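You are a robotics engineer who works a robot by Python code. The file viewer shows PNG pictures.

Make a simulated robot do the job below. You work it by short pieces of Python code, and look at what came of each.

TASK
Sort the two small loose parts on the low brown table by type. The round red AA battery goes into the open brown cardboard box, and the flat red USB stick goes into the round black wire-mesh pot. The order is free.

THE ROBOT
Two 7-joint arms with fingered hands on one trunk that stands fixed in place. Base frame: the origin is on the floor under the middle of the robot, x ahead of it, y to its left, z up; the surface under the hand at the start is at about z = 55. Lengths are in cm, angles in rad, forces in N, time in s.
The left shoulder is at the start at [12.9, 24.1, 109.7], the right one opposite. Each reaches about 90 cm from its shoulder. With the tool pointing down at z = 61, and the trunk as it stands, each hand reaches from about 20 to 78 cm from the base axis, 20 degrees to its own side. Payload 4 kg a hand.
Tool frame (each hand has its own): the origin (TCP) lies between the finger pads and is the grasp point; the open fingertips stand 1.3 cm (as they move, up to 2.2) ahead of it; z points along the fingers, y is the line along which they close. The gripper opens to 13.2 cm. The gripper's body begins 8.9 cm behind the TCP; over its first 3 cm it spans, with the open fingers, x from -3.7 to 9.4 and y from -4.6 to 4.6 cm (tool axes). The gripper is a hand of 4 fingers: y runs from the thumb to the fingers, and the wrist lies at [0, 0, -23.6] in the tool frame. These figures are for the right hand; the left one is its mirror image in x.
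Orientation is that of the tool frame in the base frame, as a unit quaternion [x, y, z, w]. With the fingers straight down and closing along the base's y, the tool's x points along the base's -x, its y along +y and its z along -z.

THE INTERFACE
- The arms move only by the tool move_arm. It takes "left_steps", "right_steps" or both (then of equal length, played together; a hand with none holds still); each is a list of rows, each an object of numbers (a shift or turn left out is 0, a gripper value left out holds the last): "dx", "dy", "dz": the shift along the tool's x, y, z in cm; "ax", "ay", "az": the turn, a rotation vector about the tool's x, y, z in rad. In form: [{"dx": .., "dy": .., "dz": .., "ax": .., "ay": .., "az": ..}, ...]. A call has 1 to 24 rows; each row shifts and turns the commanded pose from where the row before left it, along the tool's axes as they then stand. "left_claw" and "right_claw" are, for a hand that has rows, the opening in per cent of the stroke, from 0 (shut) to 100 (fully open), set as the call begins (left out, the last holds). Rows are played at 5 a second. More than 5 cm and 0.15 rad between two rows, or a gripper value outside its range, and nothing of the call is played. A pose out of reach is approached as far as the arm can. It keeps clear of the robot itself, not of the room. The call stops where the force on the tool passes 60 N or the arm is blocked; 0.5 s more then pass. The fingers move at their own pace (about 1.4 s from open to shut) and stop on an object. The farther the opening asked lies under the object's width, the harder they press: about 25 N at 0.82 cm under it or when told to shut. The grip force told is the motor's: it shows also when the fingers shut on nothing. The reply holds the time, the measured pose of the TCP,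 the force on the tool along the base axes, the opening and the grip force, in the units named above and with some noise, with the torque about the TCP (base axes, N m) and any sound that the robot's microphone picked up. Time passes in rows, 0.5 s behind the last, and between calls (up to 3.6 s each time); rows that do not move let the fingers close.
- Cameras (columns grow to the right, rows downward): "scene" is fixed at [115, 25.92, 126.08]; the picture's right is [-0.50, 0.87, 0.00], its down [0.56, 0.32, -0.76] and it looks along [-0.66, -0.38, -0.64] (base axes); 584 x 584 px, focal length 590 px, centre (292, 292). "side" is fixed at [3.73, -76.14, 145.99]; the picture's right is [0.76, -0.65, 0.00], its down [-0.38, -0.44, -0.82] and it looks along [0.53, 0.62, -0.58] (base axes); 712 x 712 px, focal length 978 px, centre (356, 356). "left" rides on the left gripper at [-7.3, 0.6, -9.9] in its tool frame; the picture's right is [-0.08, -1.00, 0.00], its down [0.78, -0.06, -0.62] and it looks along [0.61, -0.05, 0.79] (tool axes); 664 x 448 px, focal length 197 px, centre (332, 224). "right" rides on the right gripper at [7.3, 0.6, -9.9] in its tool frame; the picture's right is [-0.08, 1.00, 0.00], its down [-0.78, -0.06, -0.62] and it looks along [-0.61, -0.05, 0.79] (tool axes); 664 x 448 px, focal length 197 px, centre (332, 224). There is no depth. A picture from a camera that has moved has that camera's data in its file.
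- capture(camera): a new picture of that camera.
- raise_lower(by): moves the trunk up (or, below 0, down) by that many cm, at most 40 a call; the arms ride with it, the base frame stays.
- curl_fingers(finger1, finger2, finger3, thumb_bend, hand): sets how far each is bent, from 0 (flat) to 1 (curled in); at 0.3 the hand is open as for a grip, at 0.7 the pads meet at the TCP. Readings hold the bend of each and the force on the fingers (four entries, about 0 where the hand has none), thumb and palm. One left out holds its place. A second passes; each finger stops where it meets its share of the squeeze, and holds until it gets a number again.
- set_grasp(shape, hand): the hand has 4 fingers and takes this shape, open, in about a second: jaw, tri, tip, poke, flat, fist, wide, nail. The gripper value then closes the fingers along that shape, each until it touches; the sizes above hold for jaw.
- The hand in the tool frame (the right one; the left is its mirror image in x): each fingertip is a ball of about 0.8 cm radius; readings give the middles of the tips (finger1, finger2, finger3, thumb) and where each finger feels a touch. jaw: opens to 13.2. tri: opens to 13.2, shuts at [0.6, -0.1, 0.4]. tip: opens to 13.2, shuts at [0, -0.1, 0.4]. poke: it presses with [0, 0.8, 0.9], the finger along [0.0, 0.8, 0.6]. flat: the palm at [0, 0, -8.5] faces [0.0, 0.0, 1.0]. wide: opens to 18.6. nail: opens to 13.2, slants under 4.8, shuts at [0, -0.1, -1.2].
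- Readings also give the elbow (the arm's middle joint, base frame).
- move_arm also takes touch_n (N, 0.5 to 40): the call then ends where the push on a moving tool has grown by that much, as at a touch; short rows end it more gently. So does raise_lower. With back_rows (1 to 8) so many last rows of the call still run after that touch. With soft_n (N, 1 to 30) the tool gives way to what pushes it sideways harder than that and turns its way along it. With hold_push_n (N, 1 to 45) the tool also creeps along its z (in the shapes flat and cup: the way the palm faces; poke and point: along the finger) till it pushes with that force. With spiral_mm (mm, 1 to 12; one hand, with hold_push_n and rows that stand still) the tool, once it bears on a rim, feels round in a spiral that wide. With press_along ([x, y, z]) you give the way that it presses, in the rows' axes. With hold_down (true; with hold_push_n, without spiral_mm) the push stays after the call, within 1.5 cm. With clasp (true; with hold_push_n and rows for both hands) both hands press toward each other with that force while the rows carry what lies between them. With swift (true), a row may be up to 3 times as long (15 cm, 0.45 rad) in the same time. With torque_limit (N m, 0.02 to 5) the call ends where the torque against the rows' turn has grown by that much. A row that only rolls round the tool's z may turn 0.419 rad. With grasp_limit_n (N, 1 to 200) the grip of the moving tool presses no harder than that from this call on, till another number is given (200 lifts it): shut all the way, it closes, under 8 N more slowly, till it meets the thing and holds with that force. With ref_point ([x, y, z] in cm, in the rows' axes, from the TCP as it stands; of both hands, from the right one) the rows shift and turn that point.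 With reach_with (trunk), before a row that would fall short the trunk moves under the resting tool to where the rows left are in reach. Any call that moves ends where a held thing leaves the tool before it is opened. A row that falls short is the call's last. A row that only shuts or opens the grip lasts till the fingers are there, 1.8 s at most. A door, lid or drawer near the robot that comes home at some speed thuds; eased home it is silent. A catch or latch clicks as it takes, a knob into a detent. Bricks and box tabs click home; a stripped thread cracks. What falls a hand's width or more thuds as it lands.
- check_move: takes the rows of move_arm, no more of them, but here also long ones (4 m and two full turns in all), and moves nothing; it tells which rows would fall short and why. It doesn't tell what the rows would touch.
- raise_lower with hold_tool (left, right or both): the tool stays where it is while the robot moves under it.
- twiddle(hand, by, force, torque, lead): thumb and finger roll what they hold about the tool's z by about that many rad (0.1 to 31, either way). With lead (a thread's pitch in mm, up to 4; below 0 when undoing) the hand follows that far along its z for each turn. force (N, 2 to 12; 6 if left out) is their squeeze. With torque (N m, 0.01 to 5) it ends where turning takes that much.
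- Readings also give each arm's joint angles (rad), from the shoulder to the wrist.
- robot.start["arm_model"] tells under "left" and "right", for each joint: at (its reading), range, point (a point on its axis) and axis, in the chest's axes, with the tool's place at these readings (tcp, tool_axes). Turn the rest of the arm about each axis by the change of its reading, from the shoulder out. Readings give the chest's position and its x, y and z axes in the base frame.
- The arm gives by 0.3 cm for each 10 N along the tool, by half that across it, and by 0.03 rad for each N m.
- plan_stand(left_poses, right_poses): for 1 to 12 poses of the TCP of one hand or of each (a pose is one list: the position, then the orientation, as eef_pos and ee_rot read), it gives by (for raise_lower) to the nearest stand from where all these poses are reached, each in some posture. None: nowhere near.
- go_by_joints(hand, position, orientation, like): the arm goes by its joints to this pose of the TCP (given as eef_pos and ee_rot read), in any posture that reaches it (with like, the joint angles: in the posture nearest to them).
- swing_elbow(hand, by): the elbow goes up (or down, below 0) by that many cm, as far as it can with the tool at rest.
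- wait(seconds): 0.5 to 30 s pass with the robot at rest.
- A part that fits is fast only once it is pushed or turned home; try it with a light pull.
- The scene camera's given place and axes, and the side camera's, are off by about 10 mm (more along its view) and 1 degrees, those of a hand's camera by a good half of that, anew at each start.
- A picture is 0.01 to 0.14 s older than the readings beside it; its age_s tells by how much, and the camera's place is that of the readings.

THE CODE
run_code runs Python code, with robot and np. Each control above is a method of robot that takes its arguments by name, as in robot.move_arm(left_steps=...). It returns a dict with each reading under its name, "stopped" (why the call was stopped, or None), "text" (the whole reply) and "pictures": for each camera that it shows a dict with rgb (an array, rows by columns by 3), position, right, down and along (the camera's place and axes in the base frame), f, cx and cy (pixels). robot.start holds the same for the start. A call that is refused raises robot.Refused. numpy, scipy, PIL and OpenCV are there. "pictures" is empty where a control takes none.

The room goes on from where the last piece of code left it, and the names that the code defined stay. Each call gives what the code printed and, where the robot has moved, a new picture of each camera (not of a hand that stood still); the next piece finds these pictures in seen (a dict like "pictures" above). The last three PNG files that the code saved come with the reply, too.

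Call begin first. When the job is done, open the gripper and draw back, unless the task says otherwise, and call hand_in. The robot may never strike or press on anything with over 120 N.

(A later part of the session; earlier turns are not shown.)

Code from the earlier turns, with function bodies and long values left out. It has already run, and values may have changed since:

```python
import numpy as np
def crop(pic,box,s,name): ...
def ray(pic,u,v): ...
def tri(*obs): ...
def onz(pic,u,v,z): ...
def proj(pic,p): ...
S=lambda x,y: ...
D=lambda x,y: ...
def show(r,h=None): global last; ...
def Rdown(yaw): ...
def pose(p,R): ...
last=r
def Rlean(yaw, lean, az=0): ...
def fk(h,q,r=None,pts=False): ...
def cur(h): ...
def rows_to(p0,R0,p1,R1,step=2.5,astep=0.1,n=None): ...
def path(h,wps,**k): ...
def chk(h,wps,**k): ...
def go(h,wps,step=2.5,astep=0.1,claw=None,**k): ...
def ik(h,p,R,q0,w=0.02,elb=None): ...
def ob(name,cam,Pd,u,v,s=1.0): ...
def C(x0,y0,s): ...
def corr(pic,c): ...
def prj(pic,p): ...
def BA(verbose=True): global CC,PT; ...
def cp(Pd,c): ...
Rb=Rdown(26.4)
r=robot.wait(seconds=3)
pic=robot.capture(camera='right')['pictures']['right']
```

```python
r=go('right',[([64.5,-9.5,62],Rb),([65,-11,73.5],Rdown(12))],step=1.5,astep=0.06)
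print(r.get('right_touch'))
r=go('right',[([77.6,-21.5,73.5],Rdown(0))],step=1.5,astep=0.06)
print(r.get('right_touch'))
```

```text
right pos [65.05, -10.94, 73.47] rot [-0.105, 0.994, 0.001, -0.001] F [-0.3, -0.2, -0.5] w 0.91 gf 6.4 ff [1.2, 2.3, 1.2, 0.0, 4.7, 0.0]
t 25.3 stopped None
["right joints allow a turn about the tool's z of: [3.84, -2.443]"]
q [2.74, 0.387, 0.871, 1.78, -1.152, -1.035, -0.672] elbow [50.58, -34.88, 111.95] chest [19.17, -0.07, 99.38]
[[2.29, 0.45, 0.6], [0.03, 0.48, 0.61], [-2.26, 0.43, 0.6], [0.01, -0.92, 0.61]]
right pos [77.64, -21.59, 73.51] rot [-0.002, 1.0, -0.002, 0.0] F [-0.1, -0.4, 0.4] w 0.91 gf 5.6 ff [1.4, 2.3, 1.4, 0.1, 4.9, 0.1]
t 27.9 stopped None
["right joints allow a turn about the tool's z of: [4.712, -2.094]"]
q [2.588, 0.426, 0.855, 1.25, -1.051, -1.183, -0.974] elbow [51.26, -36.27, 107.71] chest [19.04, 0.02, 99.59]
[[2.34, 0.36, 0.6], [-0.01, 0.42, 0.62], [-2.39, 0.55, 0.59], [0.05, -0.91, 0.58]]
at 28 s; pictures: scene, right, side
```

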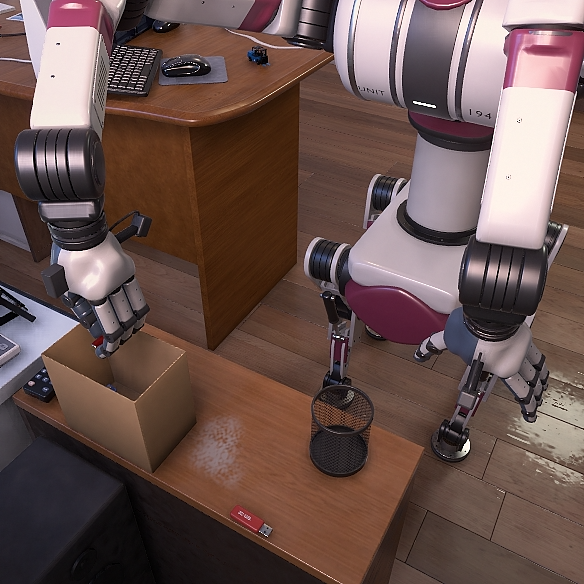

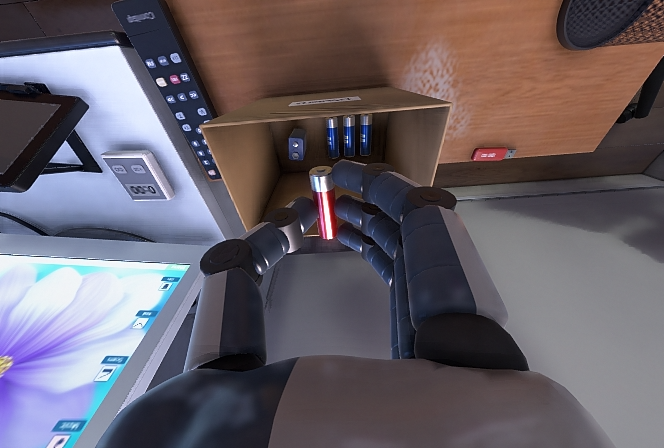

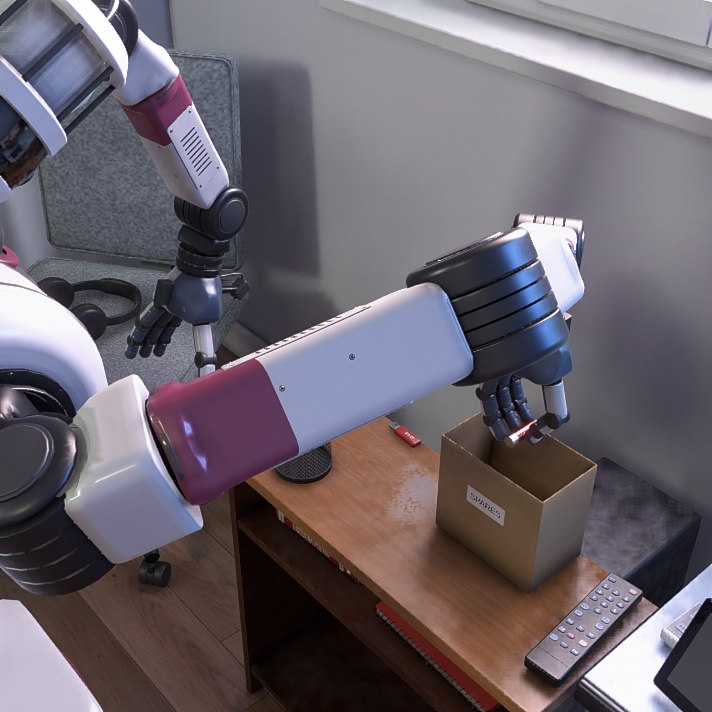

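```python
P4=dict(seen);r4=last
crop(P4['right'],(190,70,470,260),5,'a.png')
crop(P4['scene'],(20,190,220,420),5,'b.png')
crop(P4['right'],(440,120,560,190),8,'c.png')
```

```text
at 28 s; pictures: a.png, b.png, c.png
```

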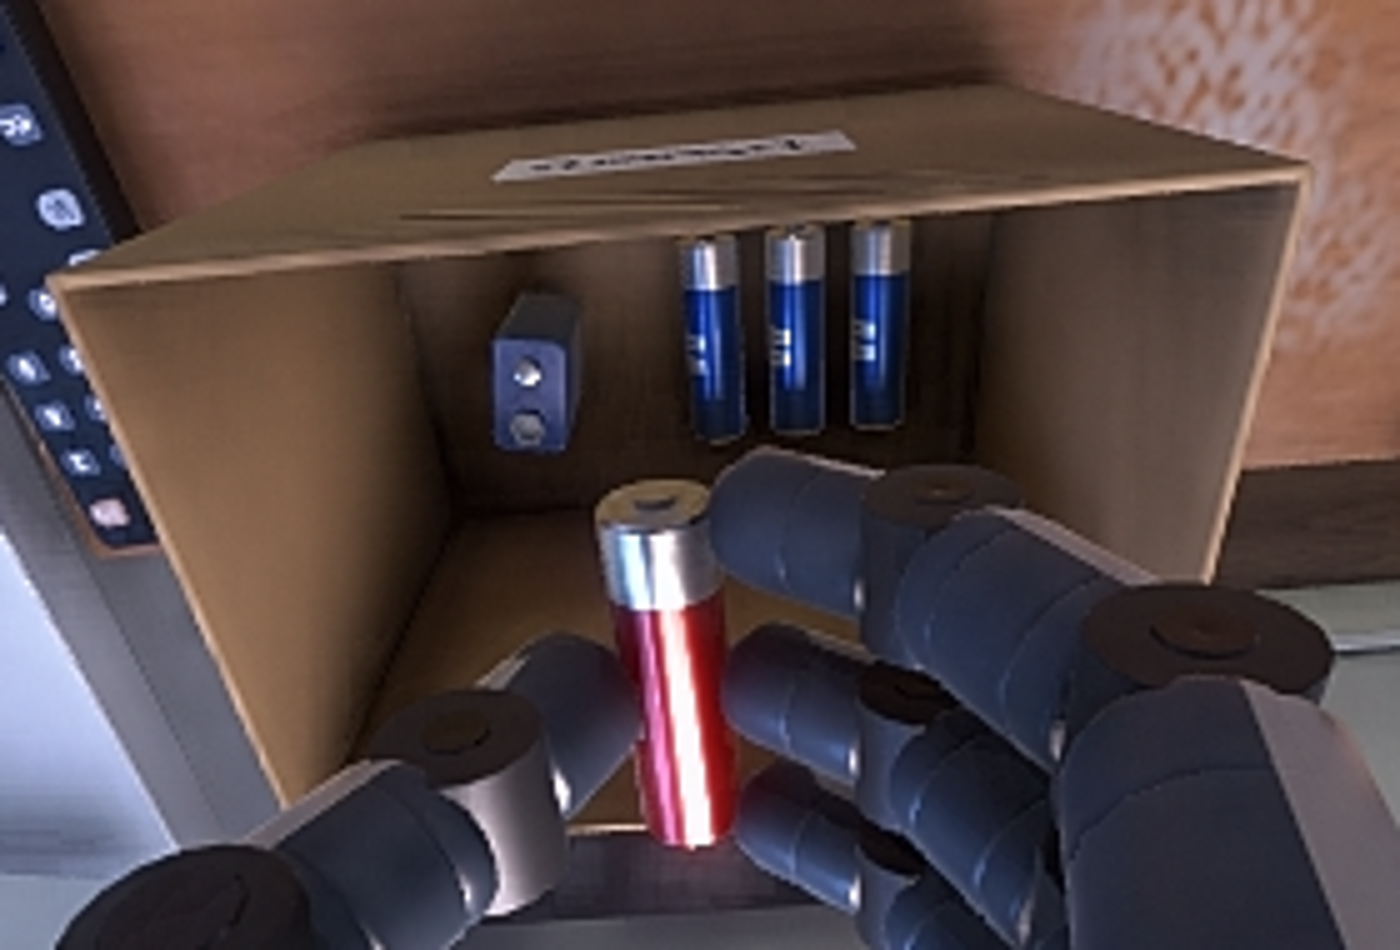

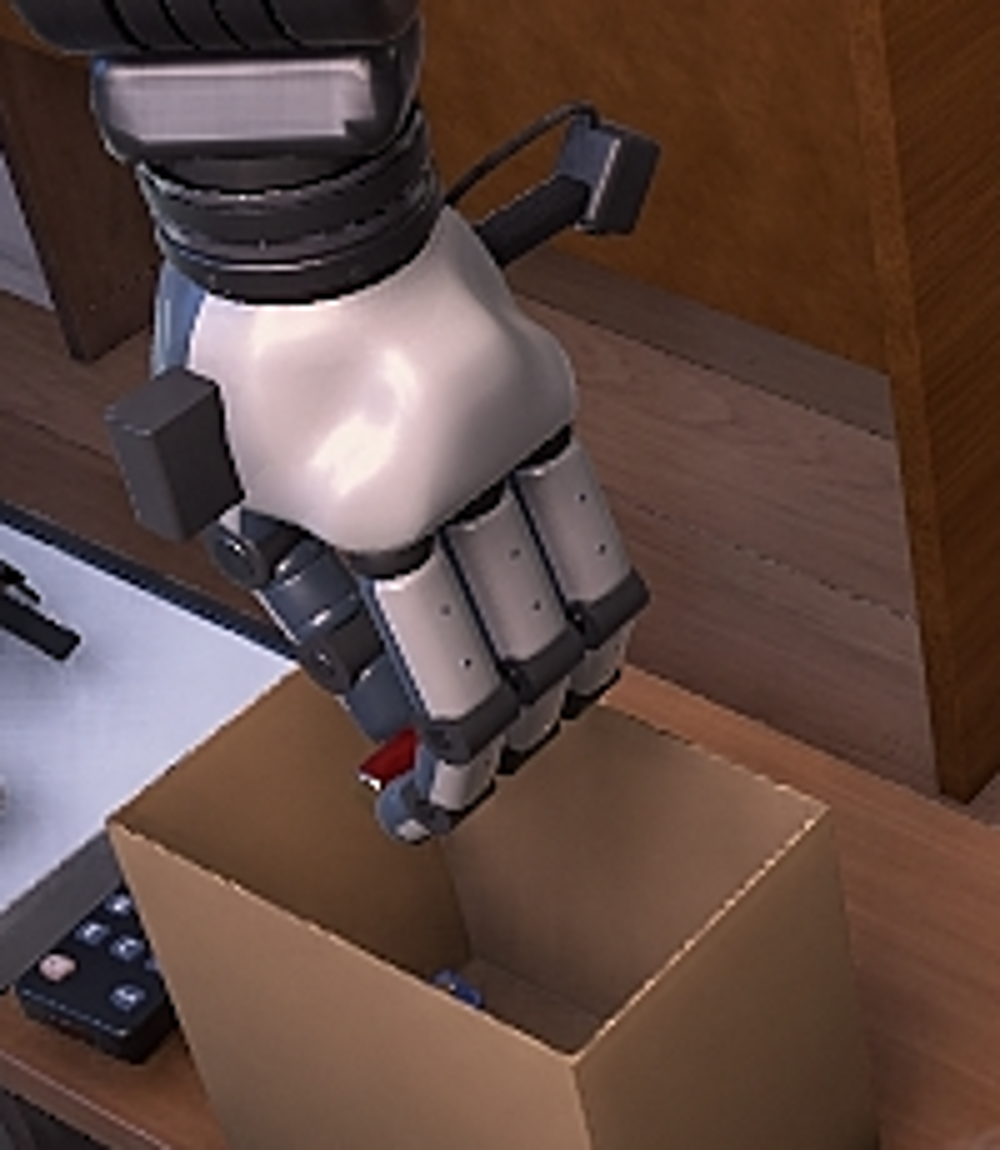

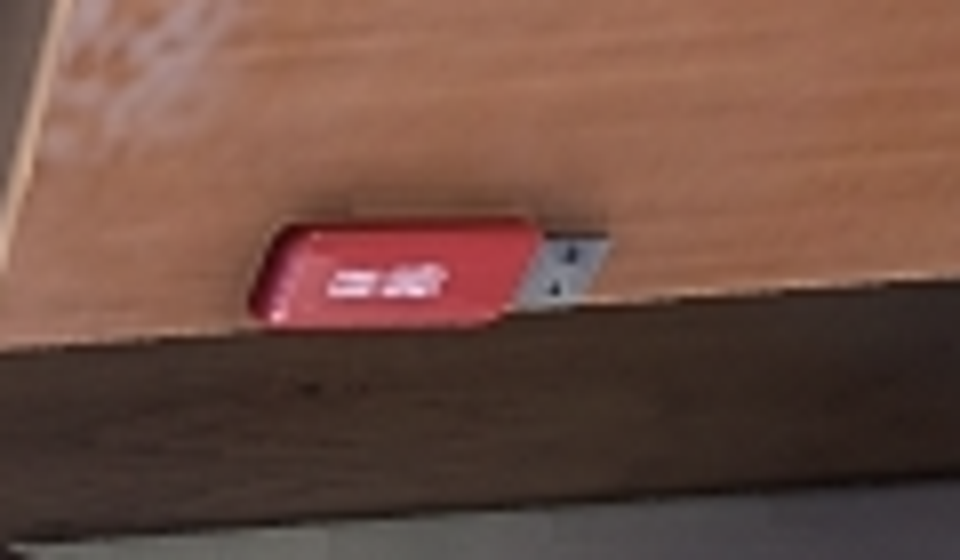

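```python
s4=C(190,70,5);s4u=C(440,120,8);s4S=C(20,190,5)
ob('btnl','right',P4,*s4(1310,170));ob('btnr','right',P4,*s4(50,282));ob('bbnl','right',P4,*s4(1000,84));ob('bbnr','right',P4,*s4(362,146))
ob('um','right',P4,*s4u(596,272));ob('ur','right',P4,*s4u(280,275))
BA()
c=cp(P4,'right')
for n,uv,z in [('b1',(709,245),55.95),('b1',(722,430),55.95),('b2',(795,238),55.95),('b3',(880,230),55.95),('b3',(876,422),55.95),('9v base',(522,293),55.25),('9v base',(580,293),55.25),('floor corner',(455,520),55.25),('far rim',(600,829),69.85)]:
    print(n,onz(c,*s4(*uv),z))
for z in [59,59.5,60]: print('9v top',[onz(c,*s4(*uv),z) for uv in [(497,340),(567,340),(567,450),(497,450)]])
print(tri((c,*s4(527,372)),(cp(P4,'scene'),*s4S(450,983))))
p,R=cur('right')
o,d=ray(cp(P4,'scene'),*s4S(180,540));
for y in [-0.8,0,0.8]:
    oo=R.inv().apply(o-p);dd=R.inv().apply(d);print('lug',(oo+dd*(y-oo[1])/dd[1]).round(1))
```

```text
rms 0.45 []
scene [ 0.246 -0.824  2.325  0.005  0.006 -0.003]
side [-0.078 -0.028  0.448  0.005  0.009 -0.003]
right [ 0.016  0.357 -0.434 -0.     0.006  0.008]
left [ 0.534 -0.271 -0.606 -0.005 -0.004  0.003]
bbnl [ 72.56 -13.82  54.98]
bbnr [ 72.57 -29.54  55.2 ]
br [65.19 -7.37 55.79]
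bs [60.82 -9.54 55.74]
btfl [ 82.34 -13.75  69.78]
btfr [ 82.31 -29.45  69.89]
btnl [ 72.55 -13.7   69.8 ]
btnr [ 72.55 -29.51  69.87]
pt [66.74  6.55 64.25]
tfl [81.62 15.87 55.77]
tnl [59.72 16.66 54.7 ]
tnr [ 59.74 -41.32  54.81]
um [81.82  4.56 55.5 ]
ur [81.51 -1.02 55.58]
b1 [ 75.27 -21.15  55.95]
b1 [ 79.96 -21.15  55.95]
b2 [ 75.28 -18.98  55.95]
b3 [ 75.27 -16.85  55.95]
b3 [ 80.08 -16.82  55.95]
9v base [ 76.15 -26.2   55.25]
9v base [ 76.27 -24.66  55.25]
floor corner [ 82.3  -29.48  55.25]
far rim [ 82.42 -23.84  69.85]
9v top [array([ 76.34, -26.3 ,  59.  ]), array([ 76.47, -24.64,  59.  ]), array([ 79.09, -25.08,  59.  ]), array([ 78.95, -26.85,  59.  ])]
9v top [array([ 76.22, -26.19,  59.5 ]), array([ 76.35, -24.57,  59.5 ]), array([ 78.91, -25.  ,  59.5 ]), array([ 78.78, -26.73,  59.5 ])]
9v top [array([ 76.1 , -26.08,  60.  ]), array([ 76.22, -24.49,  60.  ]), array([ 78.74, -24.91,  60.  ]), array([ 78.6 , -26.61,  60.  ])]
(array([ 76.74, -25.45,  60.32]), [0.02, 0.02])
lug [-4.9 -0.8 -9.1]
lug [-5.4  0.  -9.8]
lug [ -5.9   0.8 -10.5]
at 28 s; pictures: none, as the robot has not moved
```

```python
def intool(c,u,v,x,h='right'):
    p,R=cur(h);o,d=ray(c,u,v);oo=R.inv().apply(o-p);dd=R.inv().apply(d);return (oo+dd*(x-oo[0])/dd[0]).round(2)
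crop(P4['right'],(170,140,560,400),3,'a.png')
for n,uv,x in [('th knuckle',(222,253),1.1),('th knuckle edge',(200,262),1.1),('th distal',(281,217),1.0),('f1 knuckle',(431,197),3.25),('f1 kn edge',(457,200),3.25),('f1 distal',(377,168),3.2),('bat near',s4(655,503),2.45),('bat far',s4(693,830),-2.45)]:
    print(n,intool(c,*uv,x))
```

```text
th knuckle [ 1.1  -4.88 -3.84]
th knuckle edge [ 1.1  -5.68 -4.31]
th distal [ 1.   -2.67 -1.16]
f1 knuckle [ 3.25  4.13 -3.78]
f1 kn edge [ 3.25  4.92 -4.11]
f1 distal [ 3.2   2.71 -0.59]
bat near [ 2.45 -0.31  1.45]
bat far [-2.45 -0.28  0.85]
at 28 s; pictures: a.png
```

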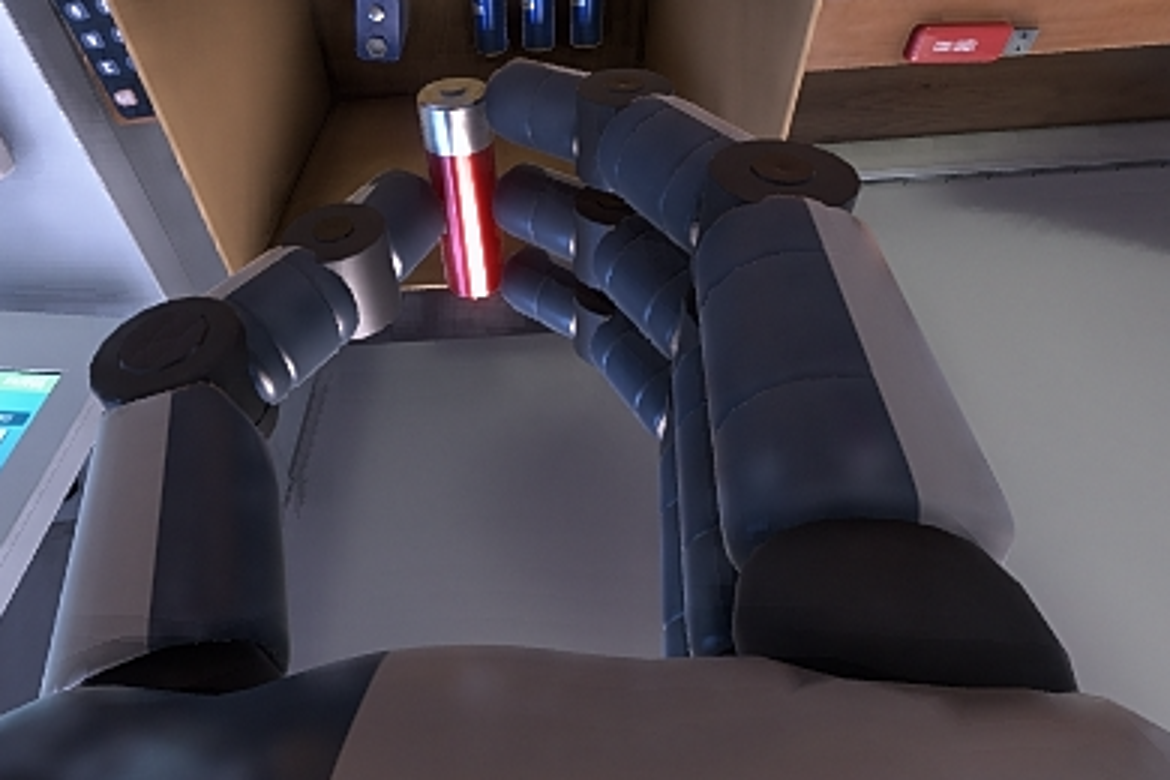

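```python
Rx=Rlean(0,10,-90);boff=np.array([0,-0.25,0.8])
def tb(b): return np.array(b)-Rx.apply(boff)
print(tb([77.45,-23.2,61.5]))
chk('right',[(tb([77.45,-23.0,72]),Rx),(tb([77.45,-23.2,61.5]),Rx)])
r=go('right',[(tb([77.45,-23.0,72.3]),Rx)],step=1,astep=0.04)
r=go('right',[(tb([77.45,-23.2,66]),Rx)],step=0.5,touch_n=2.5)
P5=dict(seen) 
pic=robot.capture(camera='right')['pictures']['right'];crop(pic,(150,80,500,300),4,'a.png')
```

```text
[ 77.45       -22.81487952  62.24443416]
every row is in reach
right fingertips at the last pose, as now bent (base frame): [[75.0, -21.8, 61.3], [77.3, -21.8, 61.4], [79.6, -21.8, 61.3], [77.3, -24.5, 62.0]]
right pos [77.58, -22.76, 72.89] rot [0.003, 0.996, -0.084, 0.0] F [-1.3, 0.0, 0.2] w 0.91 gf 6.2 ff [1.3, 2.4, 1.4, 0.0, 5.0, 0.1]
t 29.4 stopped None
["right joints allow a turn about the tool's z of: [4.538, -2.094]"]
q [2.608, 0.354, 0.805, 1.253, -1.134, -1.237, -0.881] elbow [52.2, -34.36, 108.25] chest [19.16, -0.09, 99.41]
right pos [77.18, -22.52, 66.78] rot [-0.002, 0.996, -0.087, -0.003] F [0.2, -0.7, 0.5] w 0.99 gf 6.1 ff [1.8, 2.0, 1.9, 0.0, 6.0, 0.1]
t 32.4 stopped None
["right joints allow a turn about the tool's z of: [4.538, -2.094]"]
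q [2.51, 0.323, 0.761, 1.22, -1.157, -1.145, -0.876] elbow [53.19, -32.78, 104.82] chest [19.14, -0.07, 99.42]
at 32 s; pictures: scene, right, side, a.png
```

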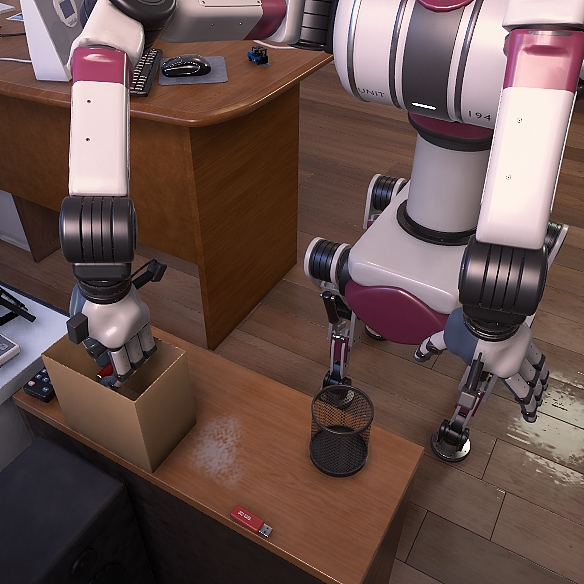

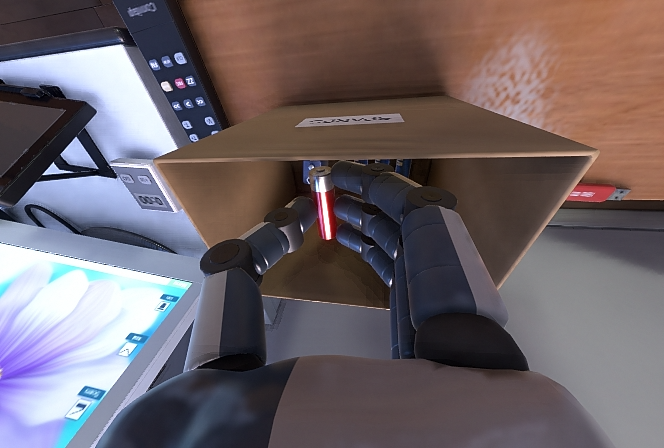

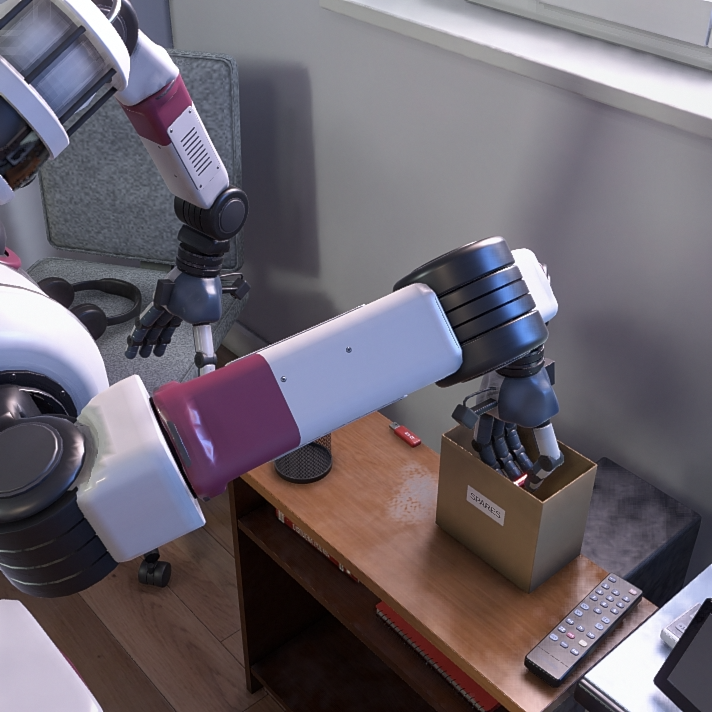

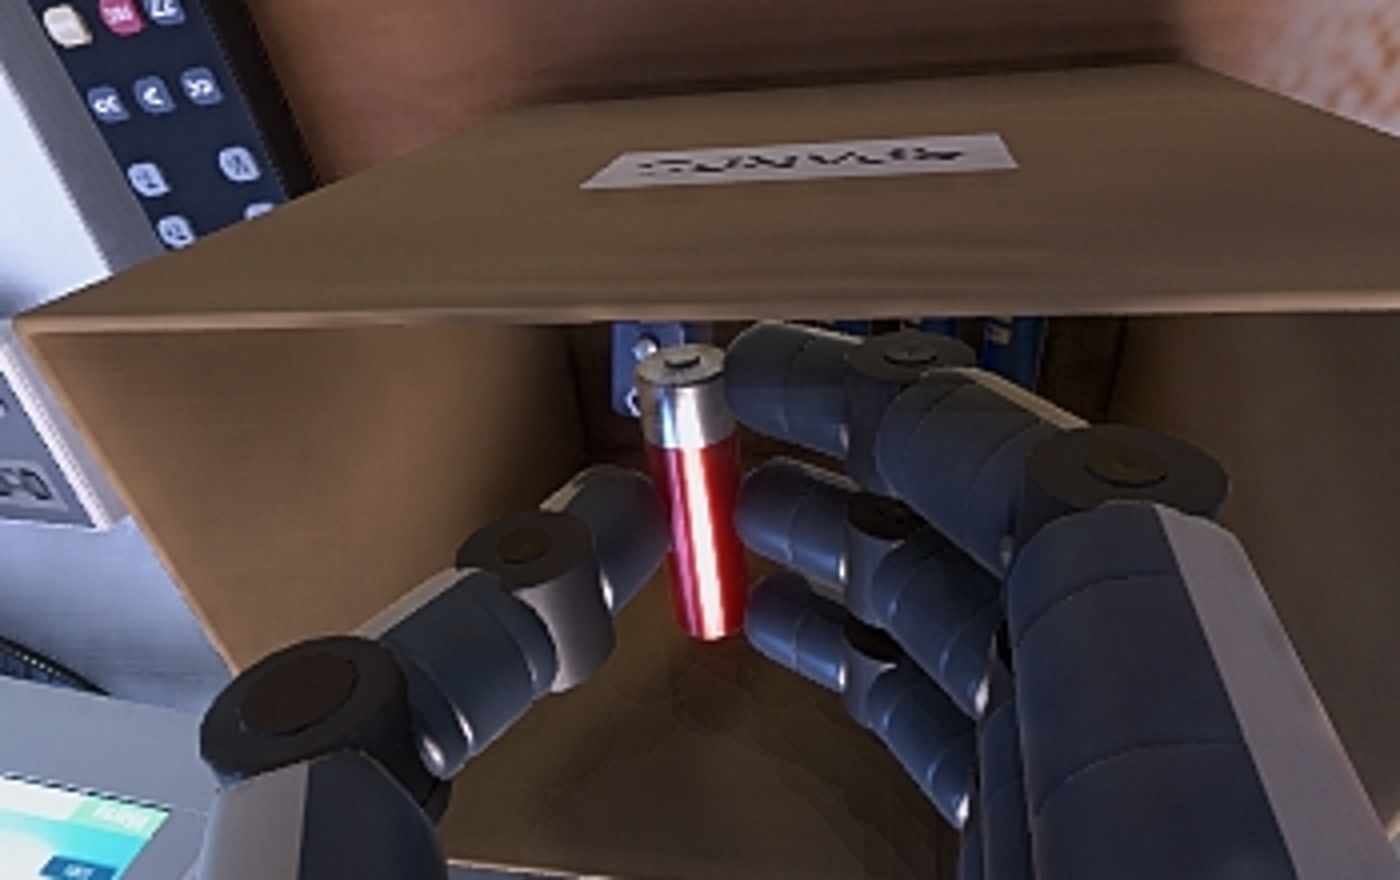

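```python
P5=dict(seen);c=cp(P5,'right');s5=C(150,80,4)
for n,uv,z in [('near rim L',(600,151),69.85),('near rim R',(153,160),69.85),('near rim mid',s5(700,318),69.85),('far rim',s5(700,868),69.85),('9v term',s5(647,348),60.3),('9v far corner',s5(614,414),60),('9v edge',s5(683,330),60),('b3',s5(1010,350),55.95),('b2',s5(935,325),55.95)]:
    print(n,onz(c,*uv,z))
p,R=cur('right');print('bat',p+R.apply(boff))
r=robot.wait(seconds=0.5);show(r,'right')
```

```text
near rim L [ 72.48 -13.53  69.85]
near rim R [ 72.51 -29.55  69.85]
near rim mid [ 72.6  -21.85  69.85]
far rim [ 81.9  -22.77  69.85]
9v term [ 76.73 -25.35  60.3 ]
9v far corner [ 78.52 -26.52  60.  ]
9v edge [ 76.44 -24.55  60.  ]
b3 [ 78.62 -16.77  55.95]
b2 [ 77.92 -18.76  55.95]
bat [ 77.17662274 -22.90492054  66.0354701 ]
right pos [77.19, -22.55, 66.76] rot [-0.002, 0.996, -0.087, -0.003] F [0.4, -0.1, 0.8] w 0.99 gf 6.0 ff [1.9, 2.1, 1.9, 0.0, 5.9, 0.1]
t 32.9 stopped None
at 33 s; pictures: scene, side
```

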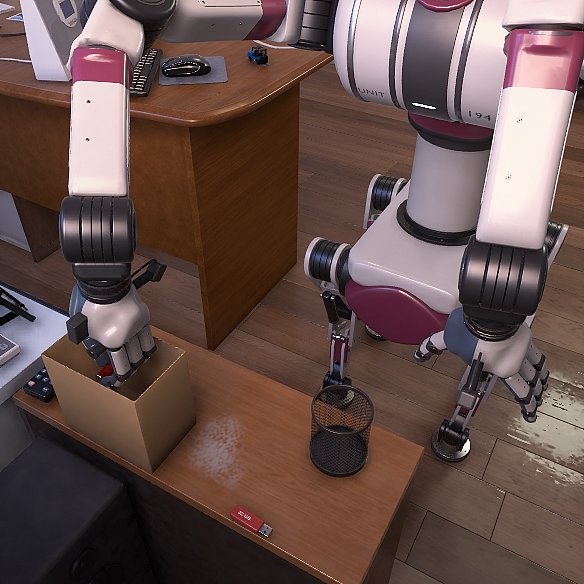

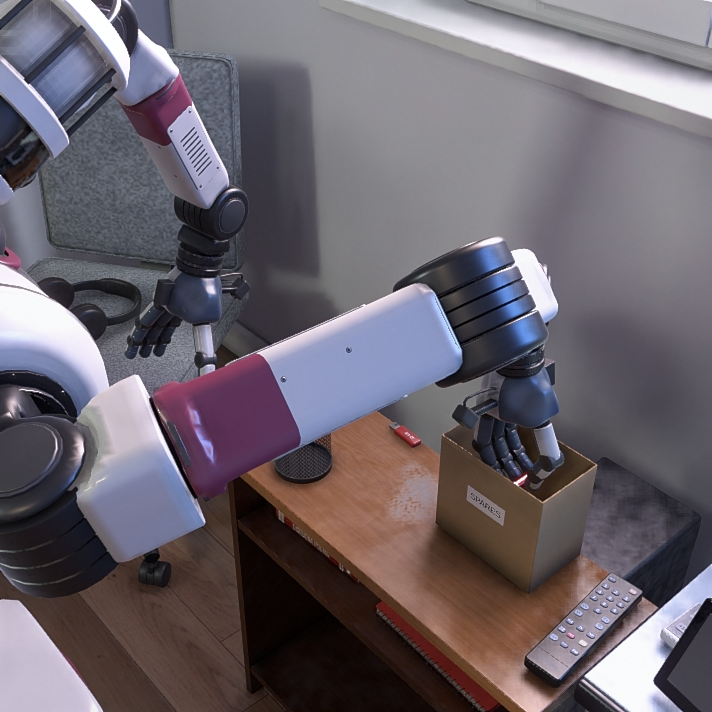

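```python
r=go('right',[(tb([77.3,-23.1,63]),Rx)],step=0.4,touch_n=2.5)
if not r['stopped']:
    r=go('right',[(tb([77.35,-23.15,61.6]),Rx)],step=0.25,touch_n=2.5)
p,R=cur('right');print('bat',p+R.apply(boff),r.get('right_touch'))
crop(robot.capture(camera='scene')['pictures']['scene'],(20,250,220,480),5,'a.png')
crop(robot.capture(camera='side')['pictures']['side'],(420,350,620,600),4,'b.png')
```

```text
right pos [77.41, -22.85, 63.8] rot [-0.001, 0.996, -0.088, 0.002] F [0.5, -0.6, 0.6] w 0.91 gf 6.1 ff [1.6, 1.9, 1.6, 0.0, 5.1, 0.0]
t 34.9 stopped None
["right joints allow a turn about the tool's z of: [4.538, -2.094]"]
q [2.459, 0.307, 0.737, 1.199, -1.175, -1.087, -0.864] elbow [53.31, -32.62, 103.24] chest [19.15, -0.07, 99.42]
right pos [77.28, -22.72, 62.27] rot [0.004, 0.996, -0.088, 0.001] F [-0.3, 0.9, -0.1] w 0.94 gf 5.9 ff [1.6, 2.3, 1.6, 0.0, 5.3, 0.0]
t 36.8 stopped None
["right joints allow a turn about the tool's z of: [4.538, -2.094]"]
q [2.421, 0.307, 0.757, 1.18, -1.204, -1.086, -0.848] elbow [53.83, -32.5, 102.01] chest [19.15, -0.09, 99.41]
bat [ 77.27899418 -23.10639362  61.52622654] [[2.32, 0.37, 0.62], [-0.05, 0.41, 0.59], [-2.28, 0.42, 0.59], [-0.02, -0.9, 0.61]]
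at 37 s; pictures: scene, right, side, a.png, b.png
```

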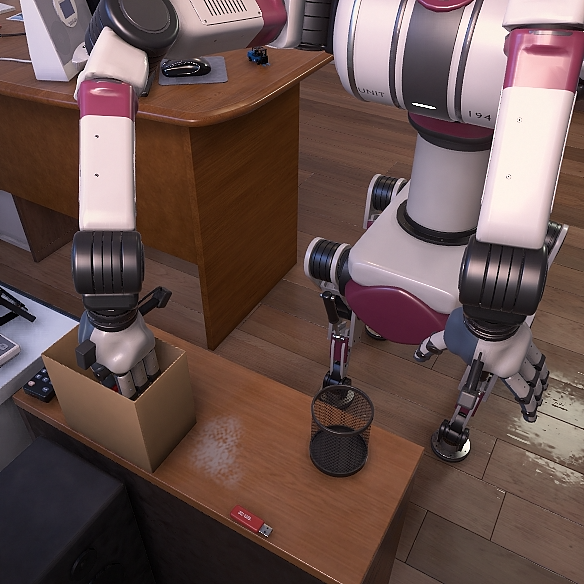

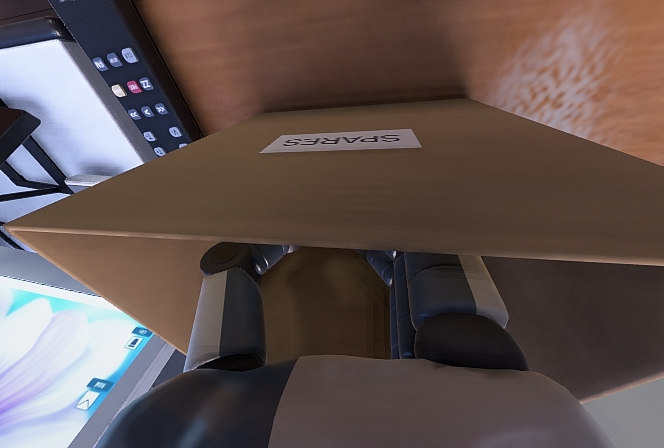

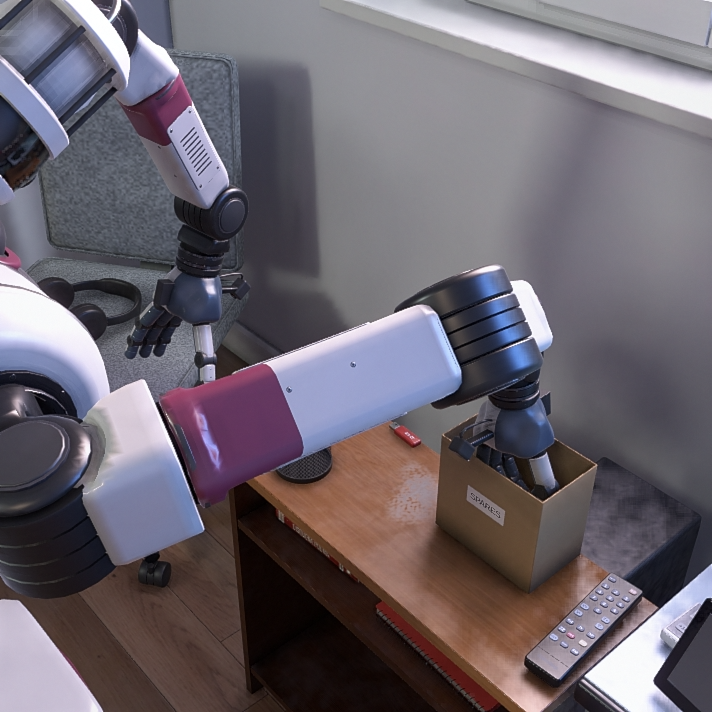

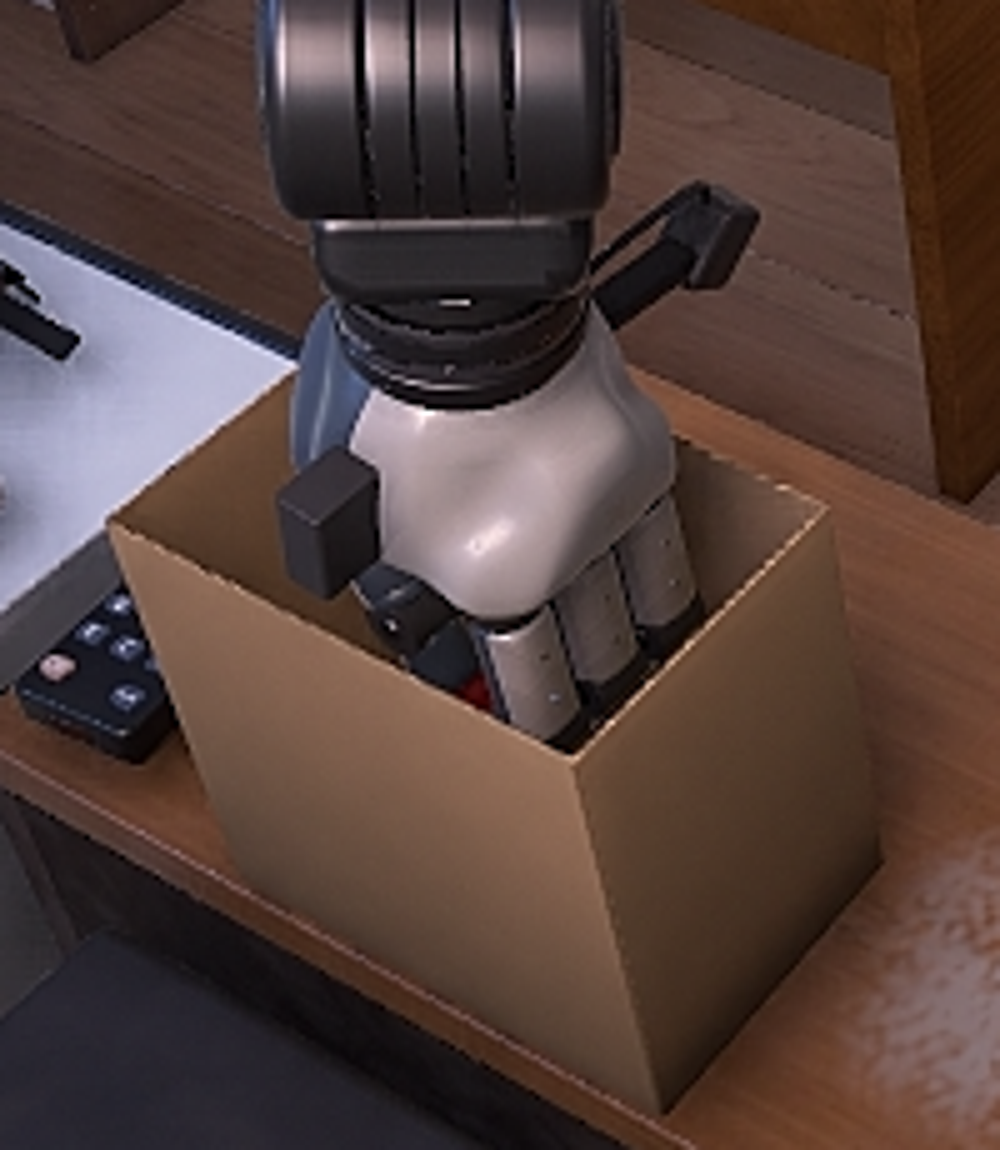

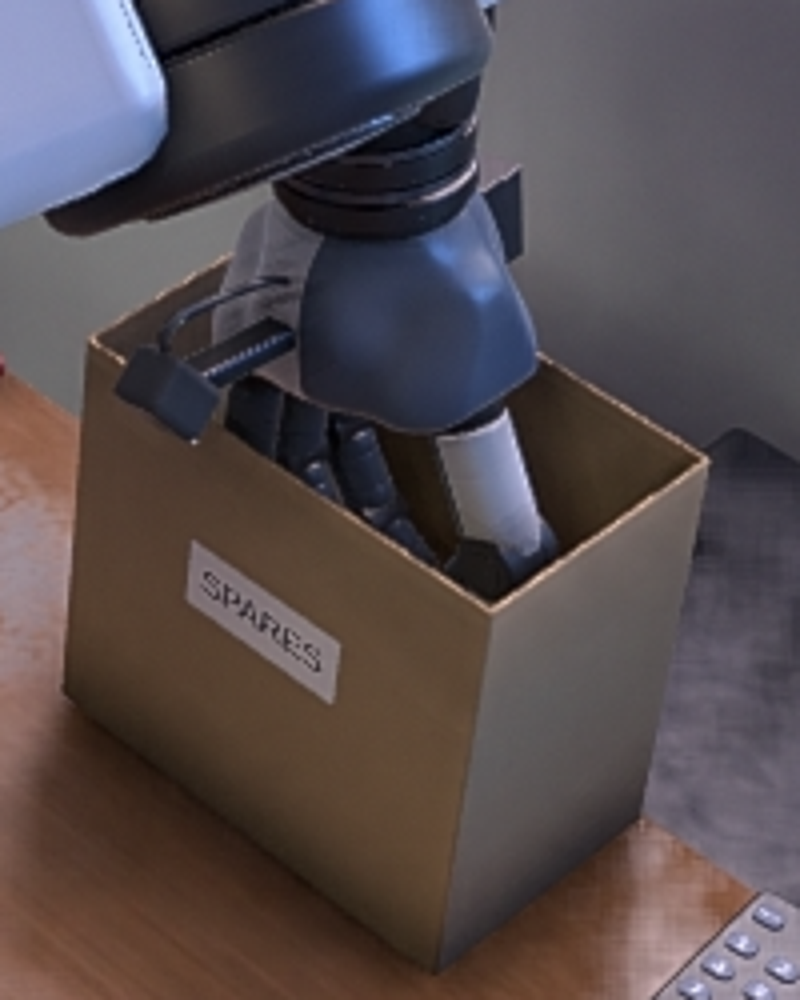

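```python
r=robot.move_arm(right_steps=[{}]*5,right_claw=17);show(r,'right');print([l for l in r['text'].split('\n') if not l.startswith(('left_','right_'))],r.get('right_touch'))
p,R=cur('right')
r=go('right',[(p+[0,0.3,3],R),(p+[0.2,0.6,12],R)],step=0.8,touch_n=4)
r=go('right',[([78.5,-21.5,75],Rdown(0))],step=1,astep=0.05,claw=60)
crop(robot.capture(camera='right')['pictures']['right'],(190,70,470,260),5,'a.png')
```

```text
right pos [77.26, -22.71, 62.27] rot [0.003, 0.996, -0.088, 0.001] F [0.5, -0.5, 0.2] w 2.19 gf 0.1 ff [0.0, 0.0, 0.0, 0.0, 0.1, 0.0]
t 38.8 stopped None
['time_s: 38.8', "right joints allow a turn about the tool's z of: [4.538, -2.094]", 'trunk travel left (down, up): [-0.5, 34.7]', 'chest position: [19.14, -0.07, 99.41]', 'chest axes: [[0.7854, 0.0, -0.619], [0.0, 1.0, 0.0], [0.619, 0.0, 0.7854]]'] None
right pos [77.48, -22.2, 74.26] rot [0.003, 0.996, -0.088, 0.001] F [-0.2, 0.5, -0.4] w 2.19 gf 0.1 ff [0.1, 0.0, 0.1, 0.0, 0.1, 0.0]
t 44.0 stopped None
["right joints allow a turn about the tool's z of: [4.538, -2.094]"]
q [2.63, 0.34, 0.803, 1.248, -1.121, -1.257, -0.881] elbow [52.01, -33.76, 108.84] chest [19.11, -0.07, 99.46]
right pos [78.58, -21.57, 74.92] rot [-0.001, 1.0, 0.001, 0.001] F [-0.2, -0.7, -0.2] w 7.81 gf 0.2 ff [0.1, 0.1, 0.0, 0.0, 0.0, 0.1]
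t 45.3 stopped None
["right joints allow a turn about the tool's z of: [4.712, -2.094]"]
q [2.601, 0.412, 0.874, 1.196, -1.033, -1.227, -1.002] elbow [51.58, -35.79, 107.65] chest [19.12, -0.06, 99.45]
at 45 s; pictures: scene, right, side, a.png
```

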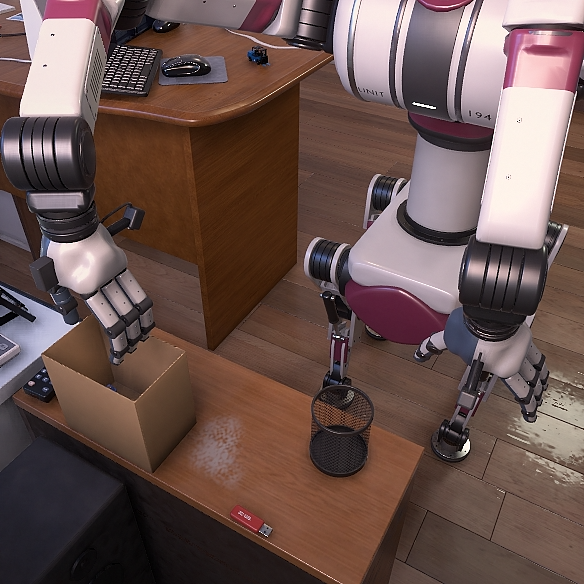

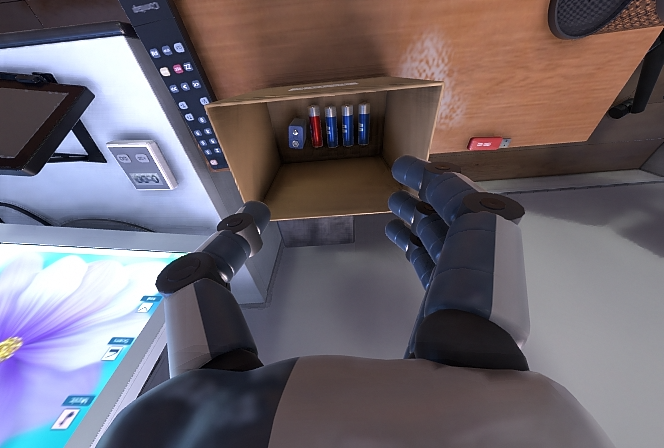

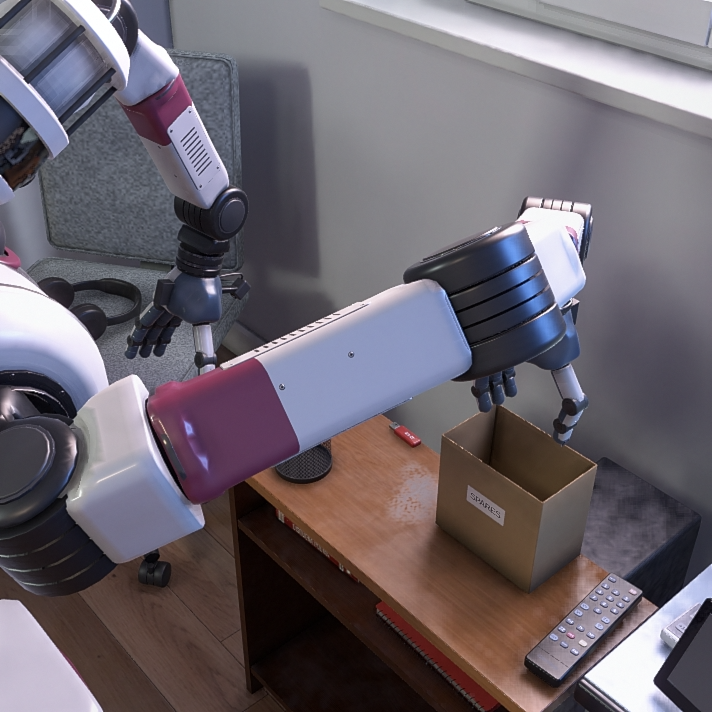

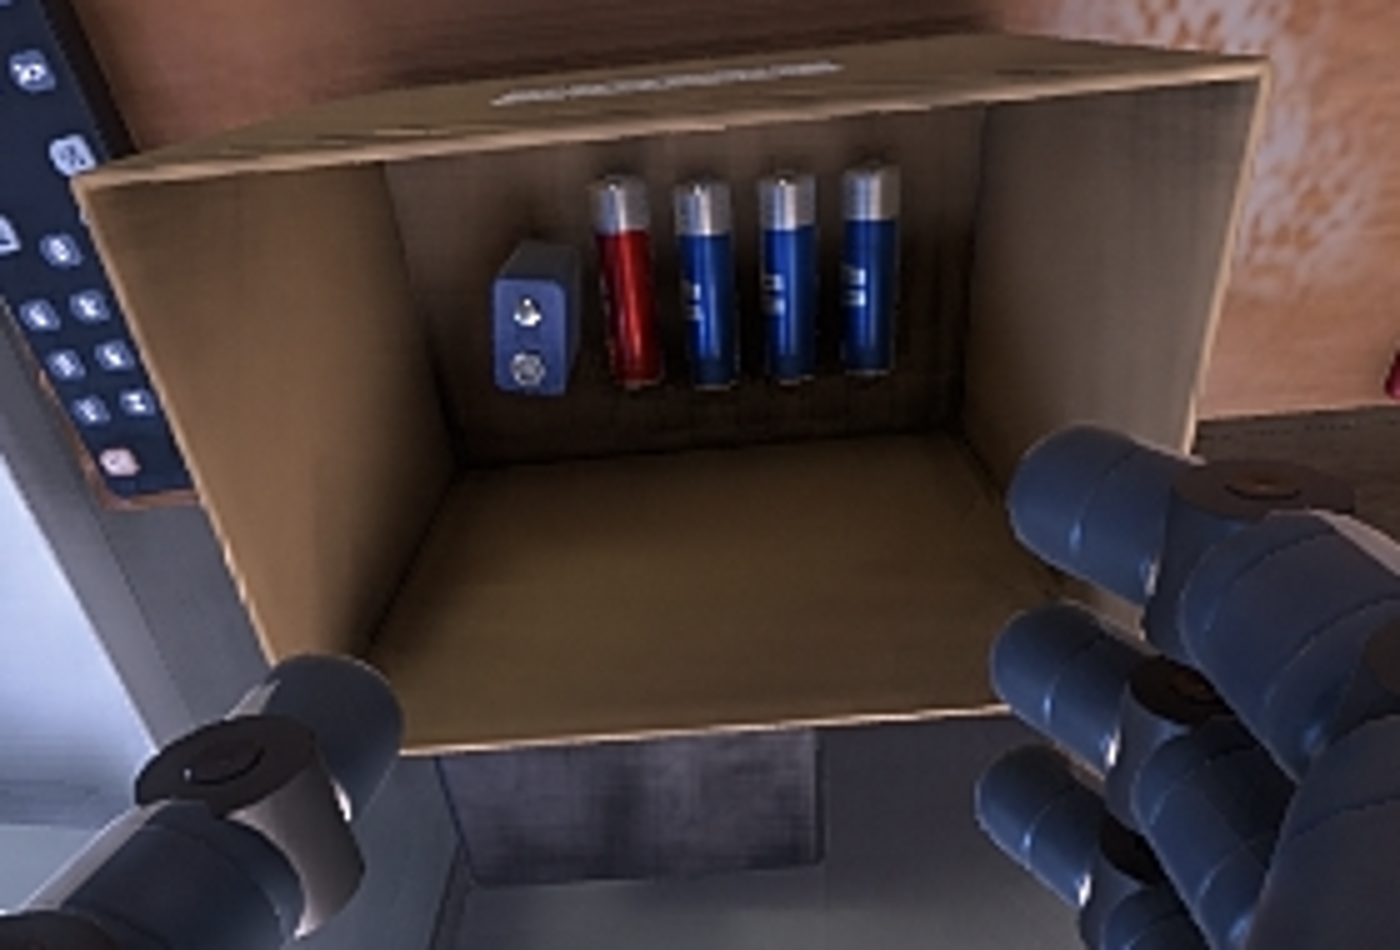

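```python
P6=dict(seen)
chk('right',[([68,-24,76],Rdown(0)),([62,-25,72],Rdown(0))])
r=go('right',[([68,-24,76],Rdown(0)),([62,-25,72],Rdown(0))],step=2)
p,R=cur('left')
wl=[([63,23,68],R),([68,22,70],Rlean(-45,0)),([76,12,71],Rlean(-90,5))]
o=chk('left',wl)
if 'every row' in o['text']:
    r=go('left',wl,step=2,astep=0.1,claw=70);print(r['left_fingertips'])
```

```text
every row is in reach
right fingertips at the last pose, as now bent (base frame): [[59.6, -20.2, 71.7], [61.9, -20.2, 71.6], [64.2, -20.2, 71.7], [61.9, -29.8, 71.9]]
right pos [62.04, -24.78, 72.13] rot [-0.001, 1.0, 0.001, -0.002] F [-0.7, 0.8, 0.3] w 7.87 gf 0.1 ff [0.0, 0.1, 0.0, 0.0, 0.1, 0.0]
t 47.7 stopped None
["right joints allow a turn about the tool's z of: [3.665, -2.443]"]
q [2.707, 0.824, 0.873, 1.969, -1.379, -1.15, -0.583] elbow [43.53, -47.7, 108.24] chest [18.94, 0.02, 99.69]
every row is in reach
left fingertips at the last pose, as now bent (base frame): [[83.4, 9.8, 71.3], [83.4, 12.1, 71.3], [83.4, 14.4, 71.3], [68.5, 12.1, 70.0]]
left pos [76.03, 11.96, 70.98] rot [0.708, 0.705, 0.033, 0.03] F [-0.6, -0.3, -0.6] w 9.01 gf 0.1 ff [0.0, 0.0, 0.1, 0.0, 0.0, 0.1]
t 52.4 stopped None
["left joints allow a turn about the tool's z of: [3.84, -1.92]"]
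q [2.819, -0.003, 0.365, 1.396, -0.487, -0.745, 0.545] elbow [51.02, 22.89, 114.13] chest [19.21, -0.06, 99.18]
[[-2.34, 5.43, 0.49], [0.06, 5.38, 0.47], [2.3, 5.43, 0.47], [-0.01, -5.58, 0.29]]
at 52 s; pictures: scene, right, left, side
```

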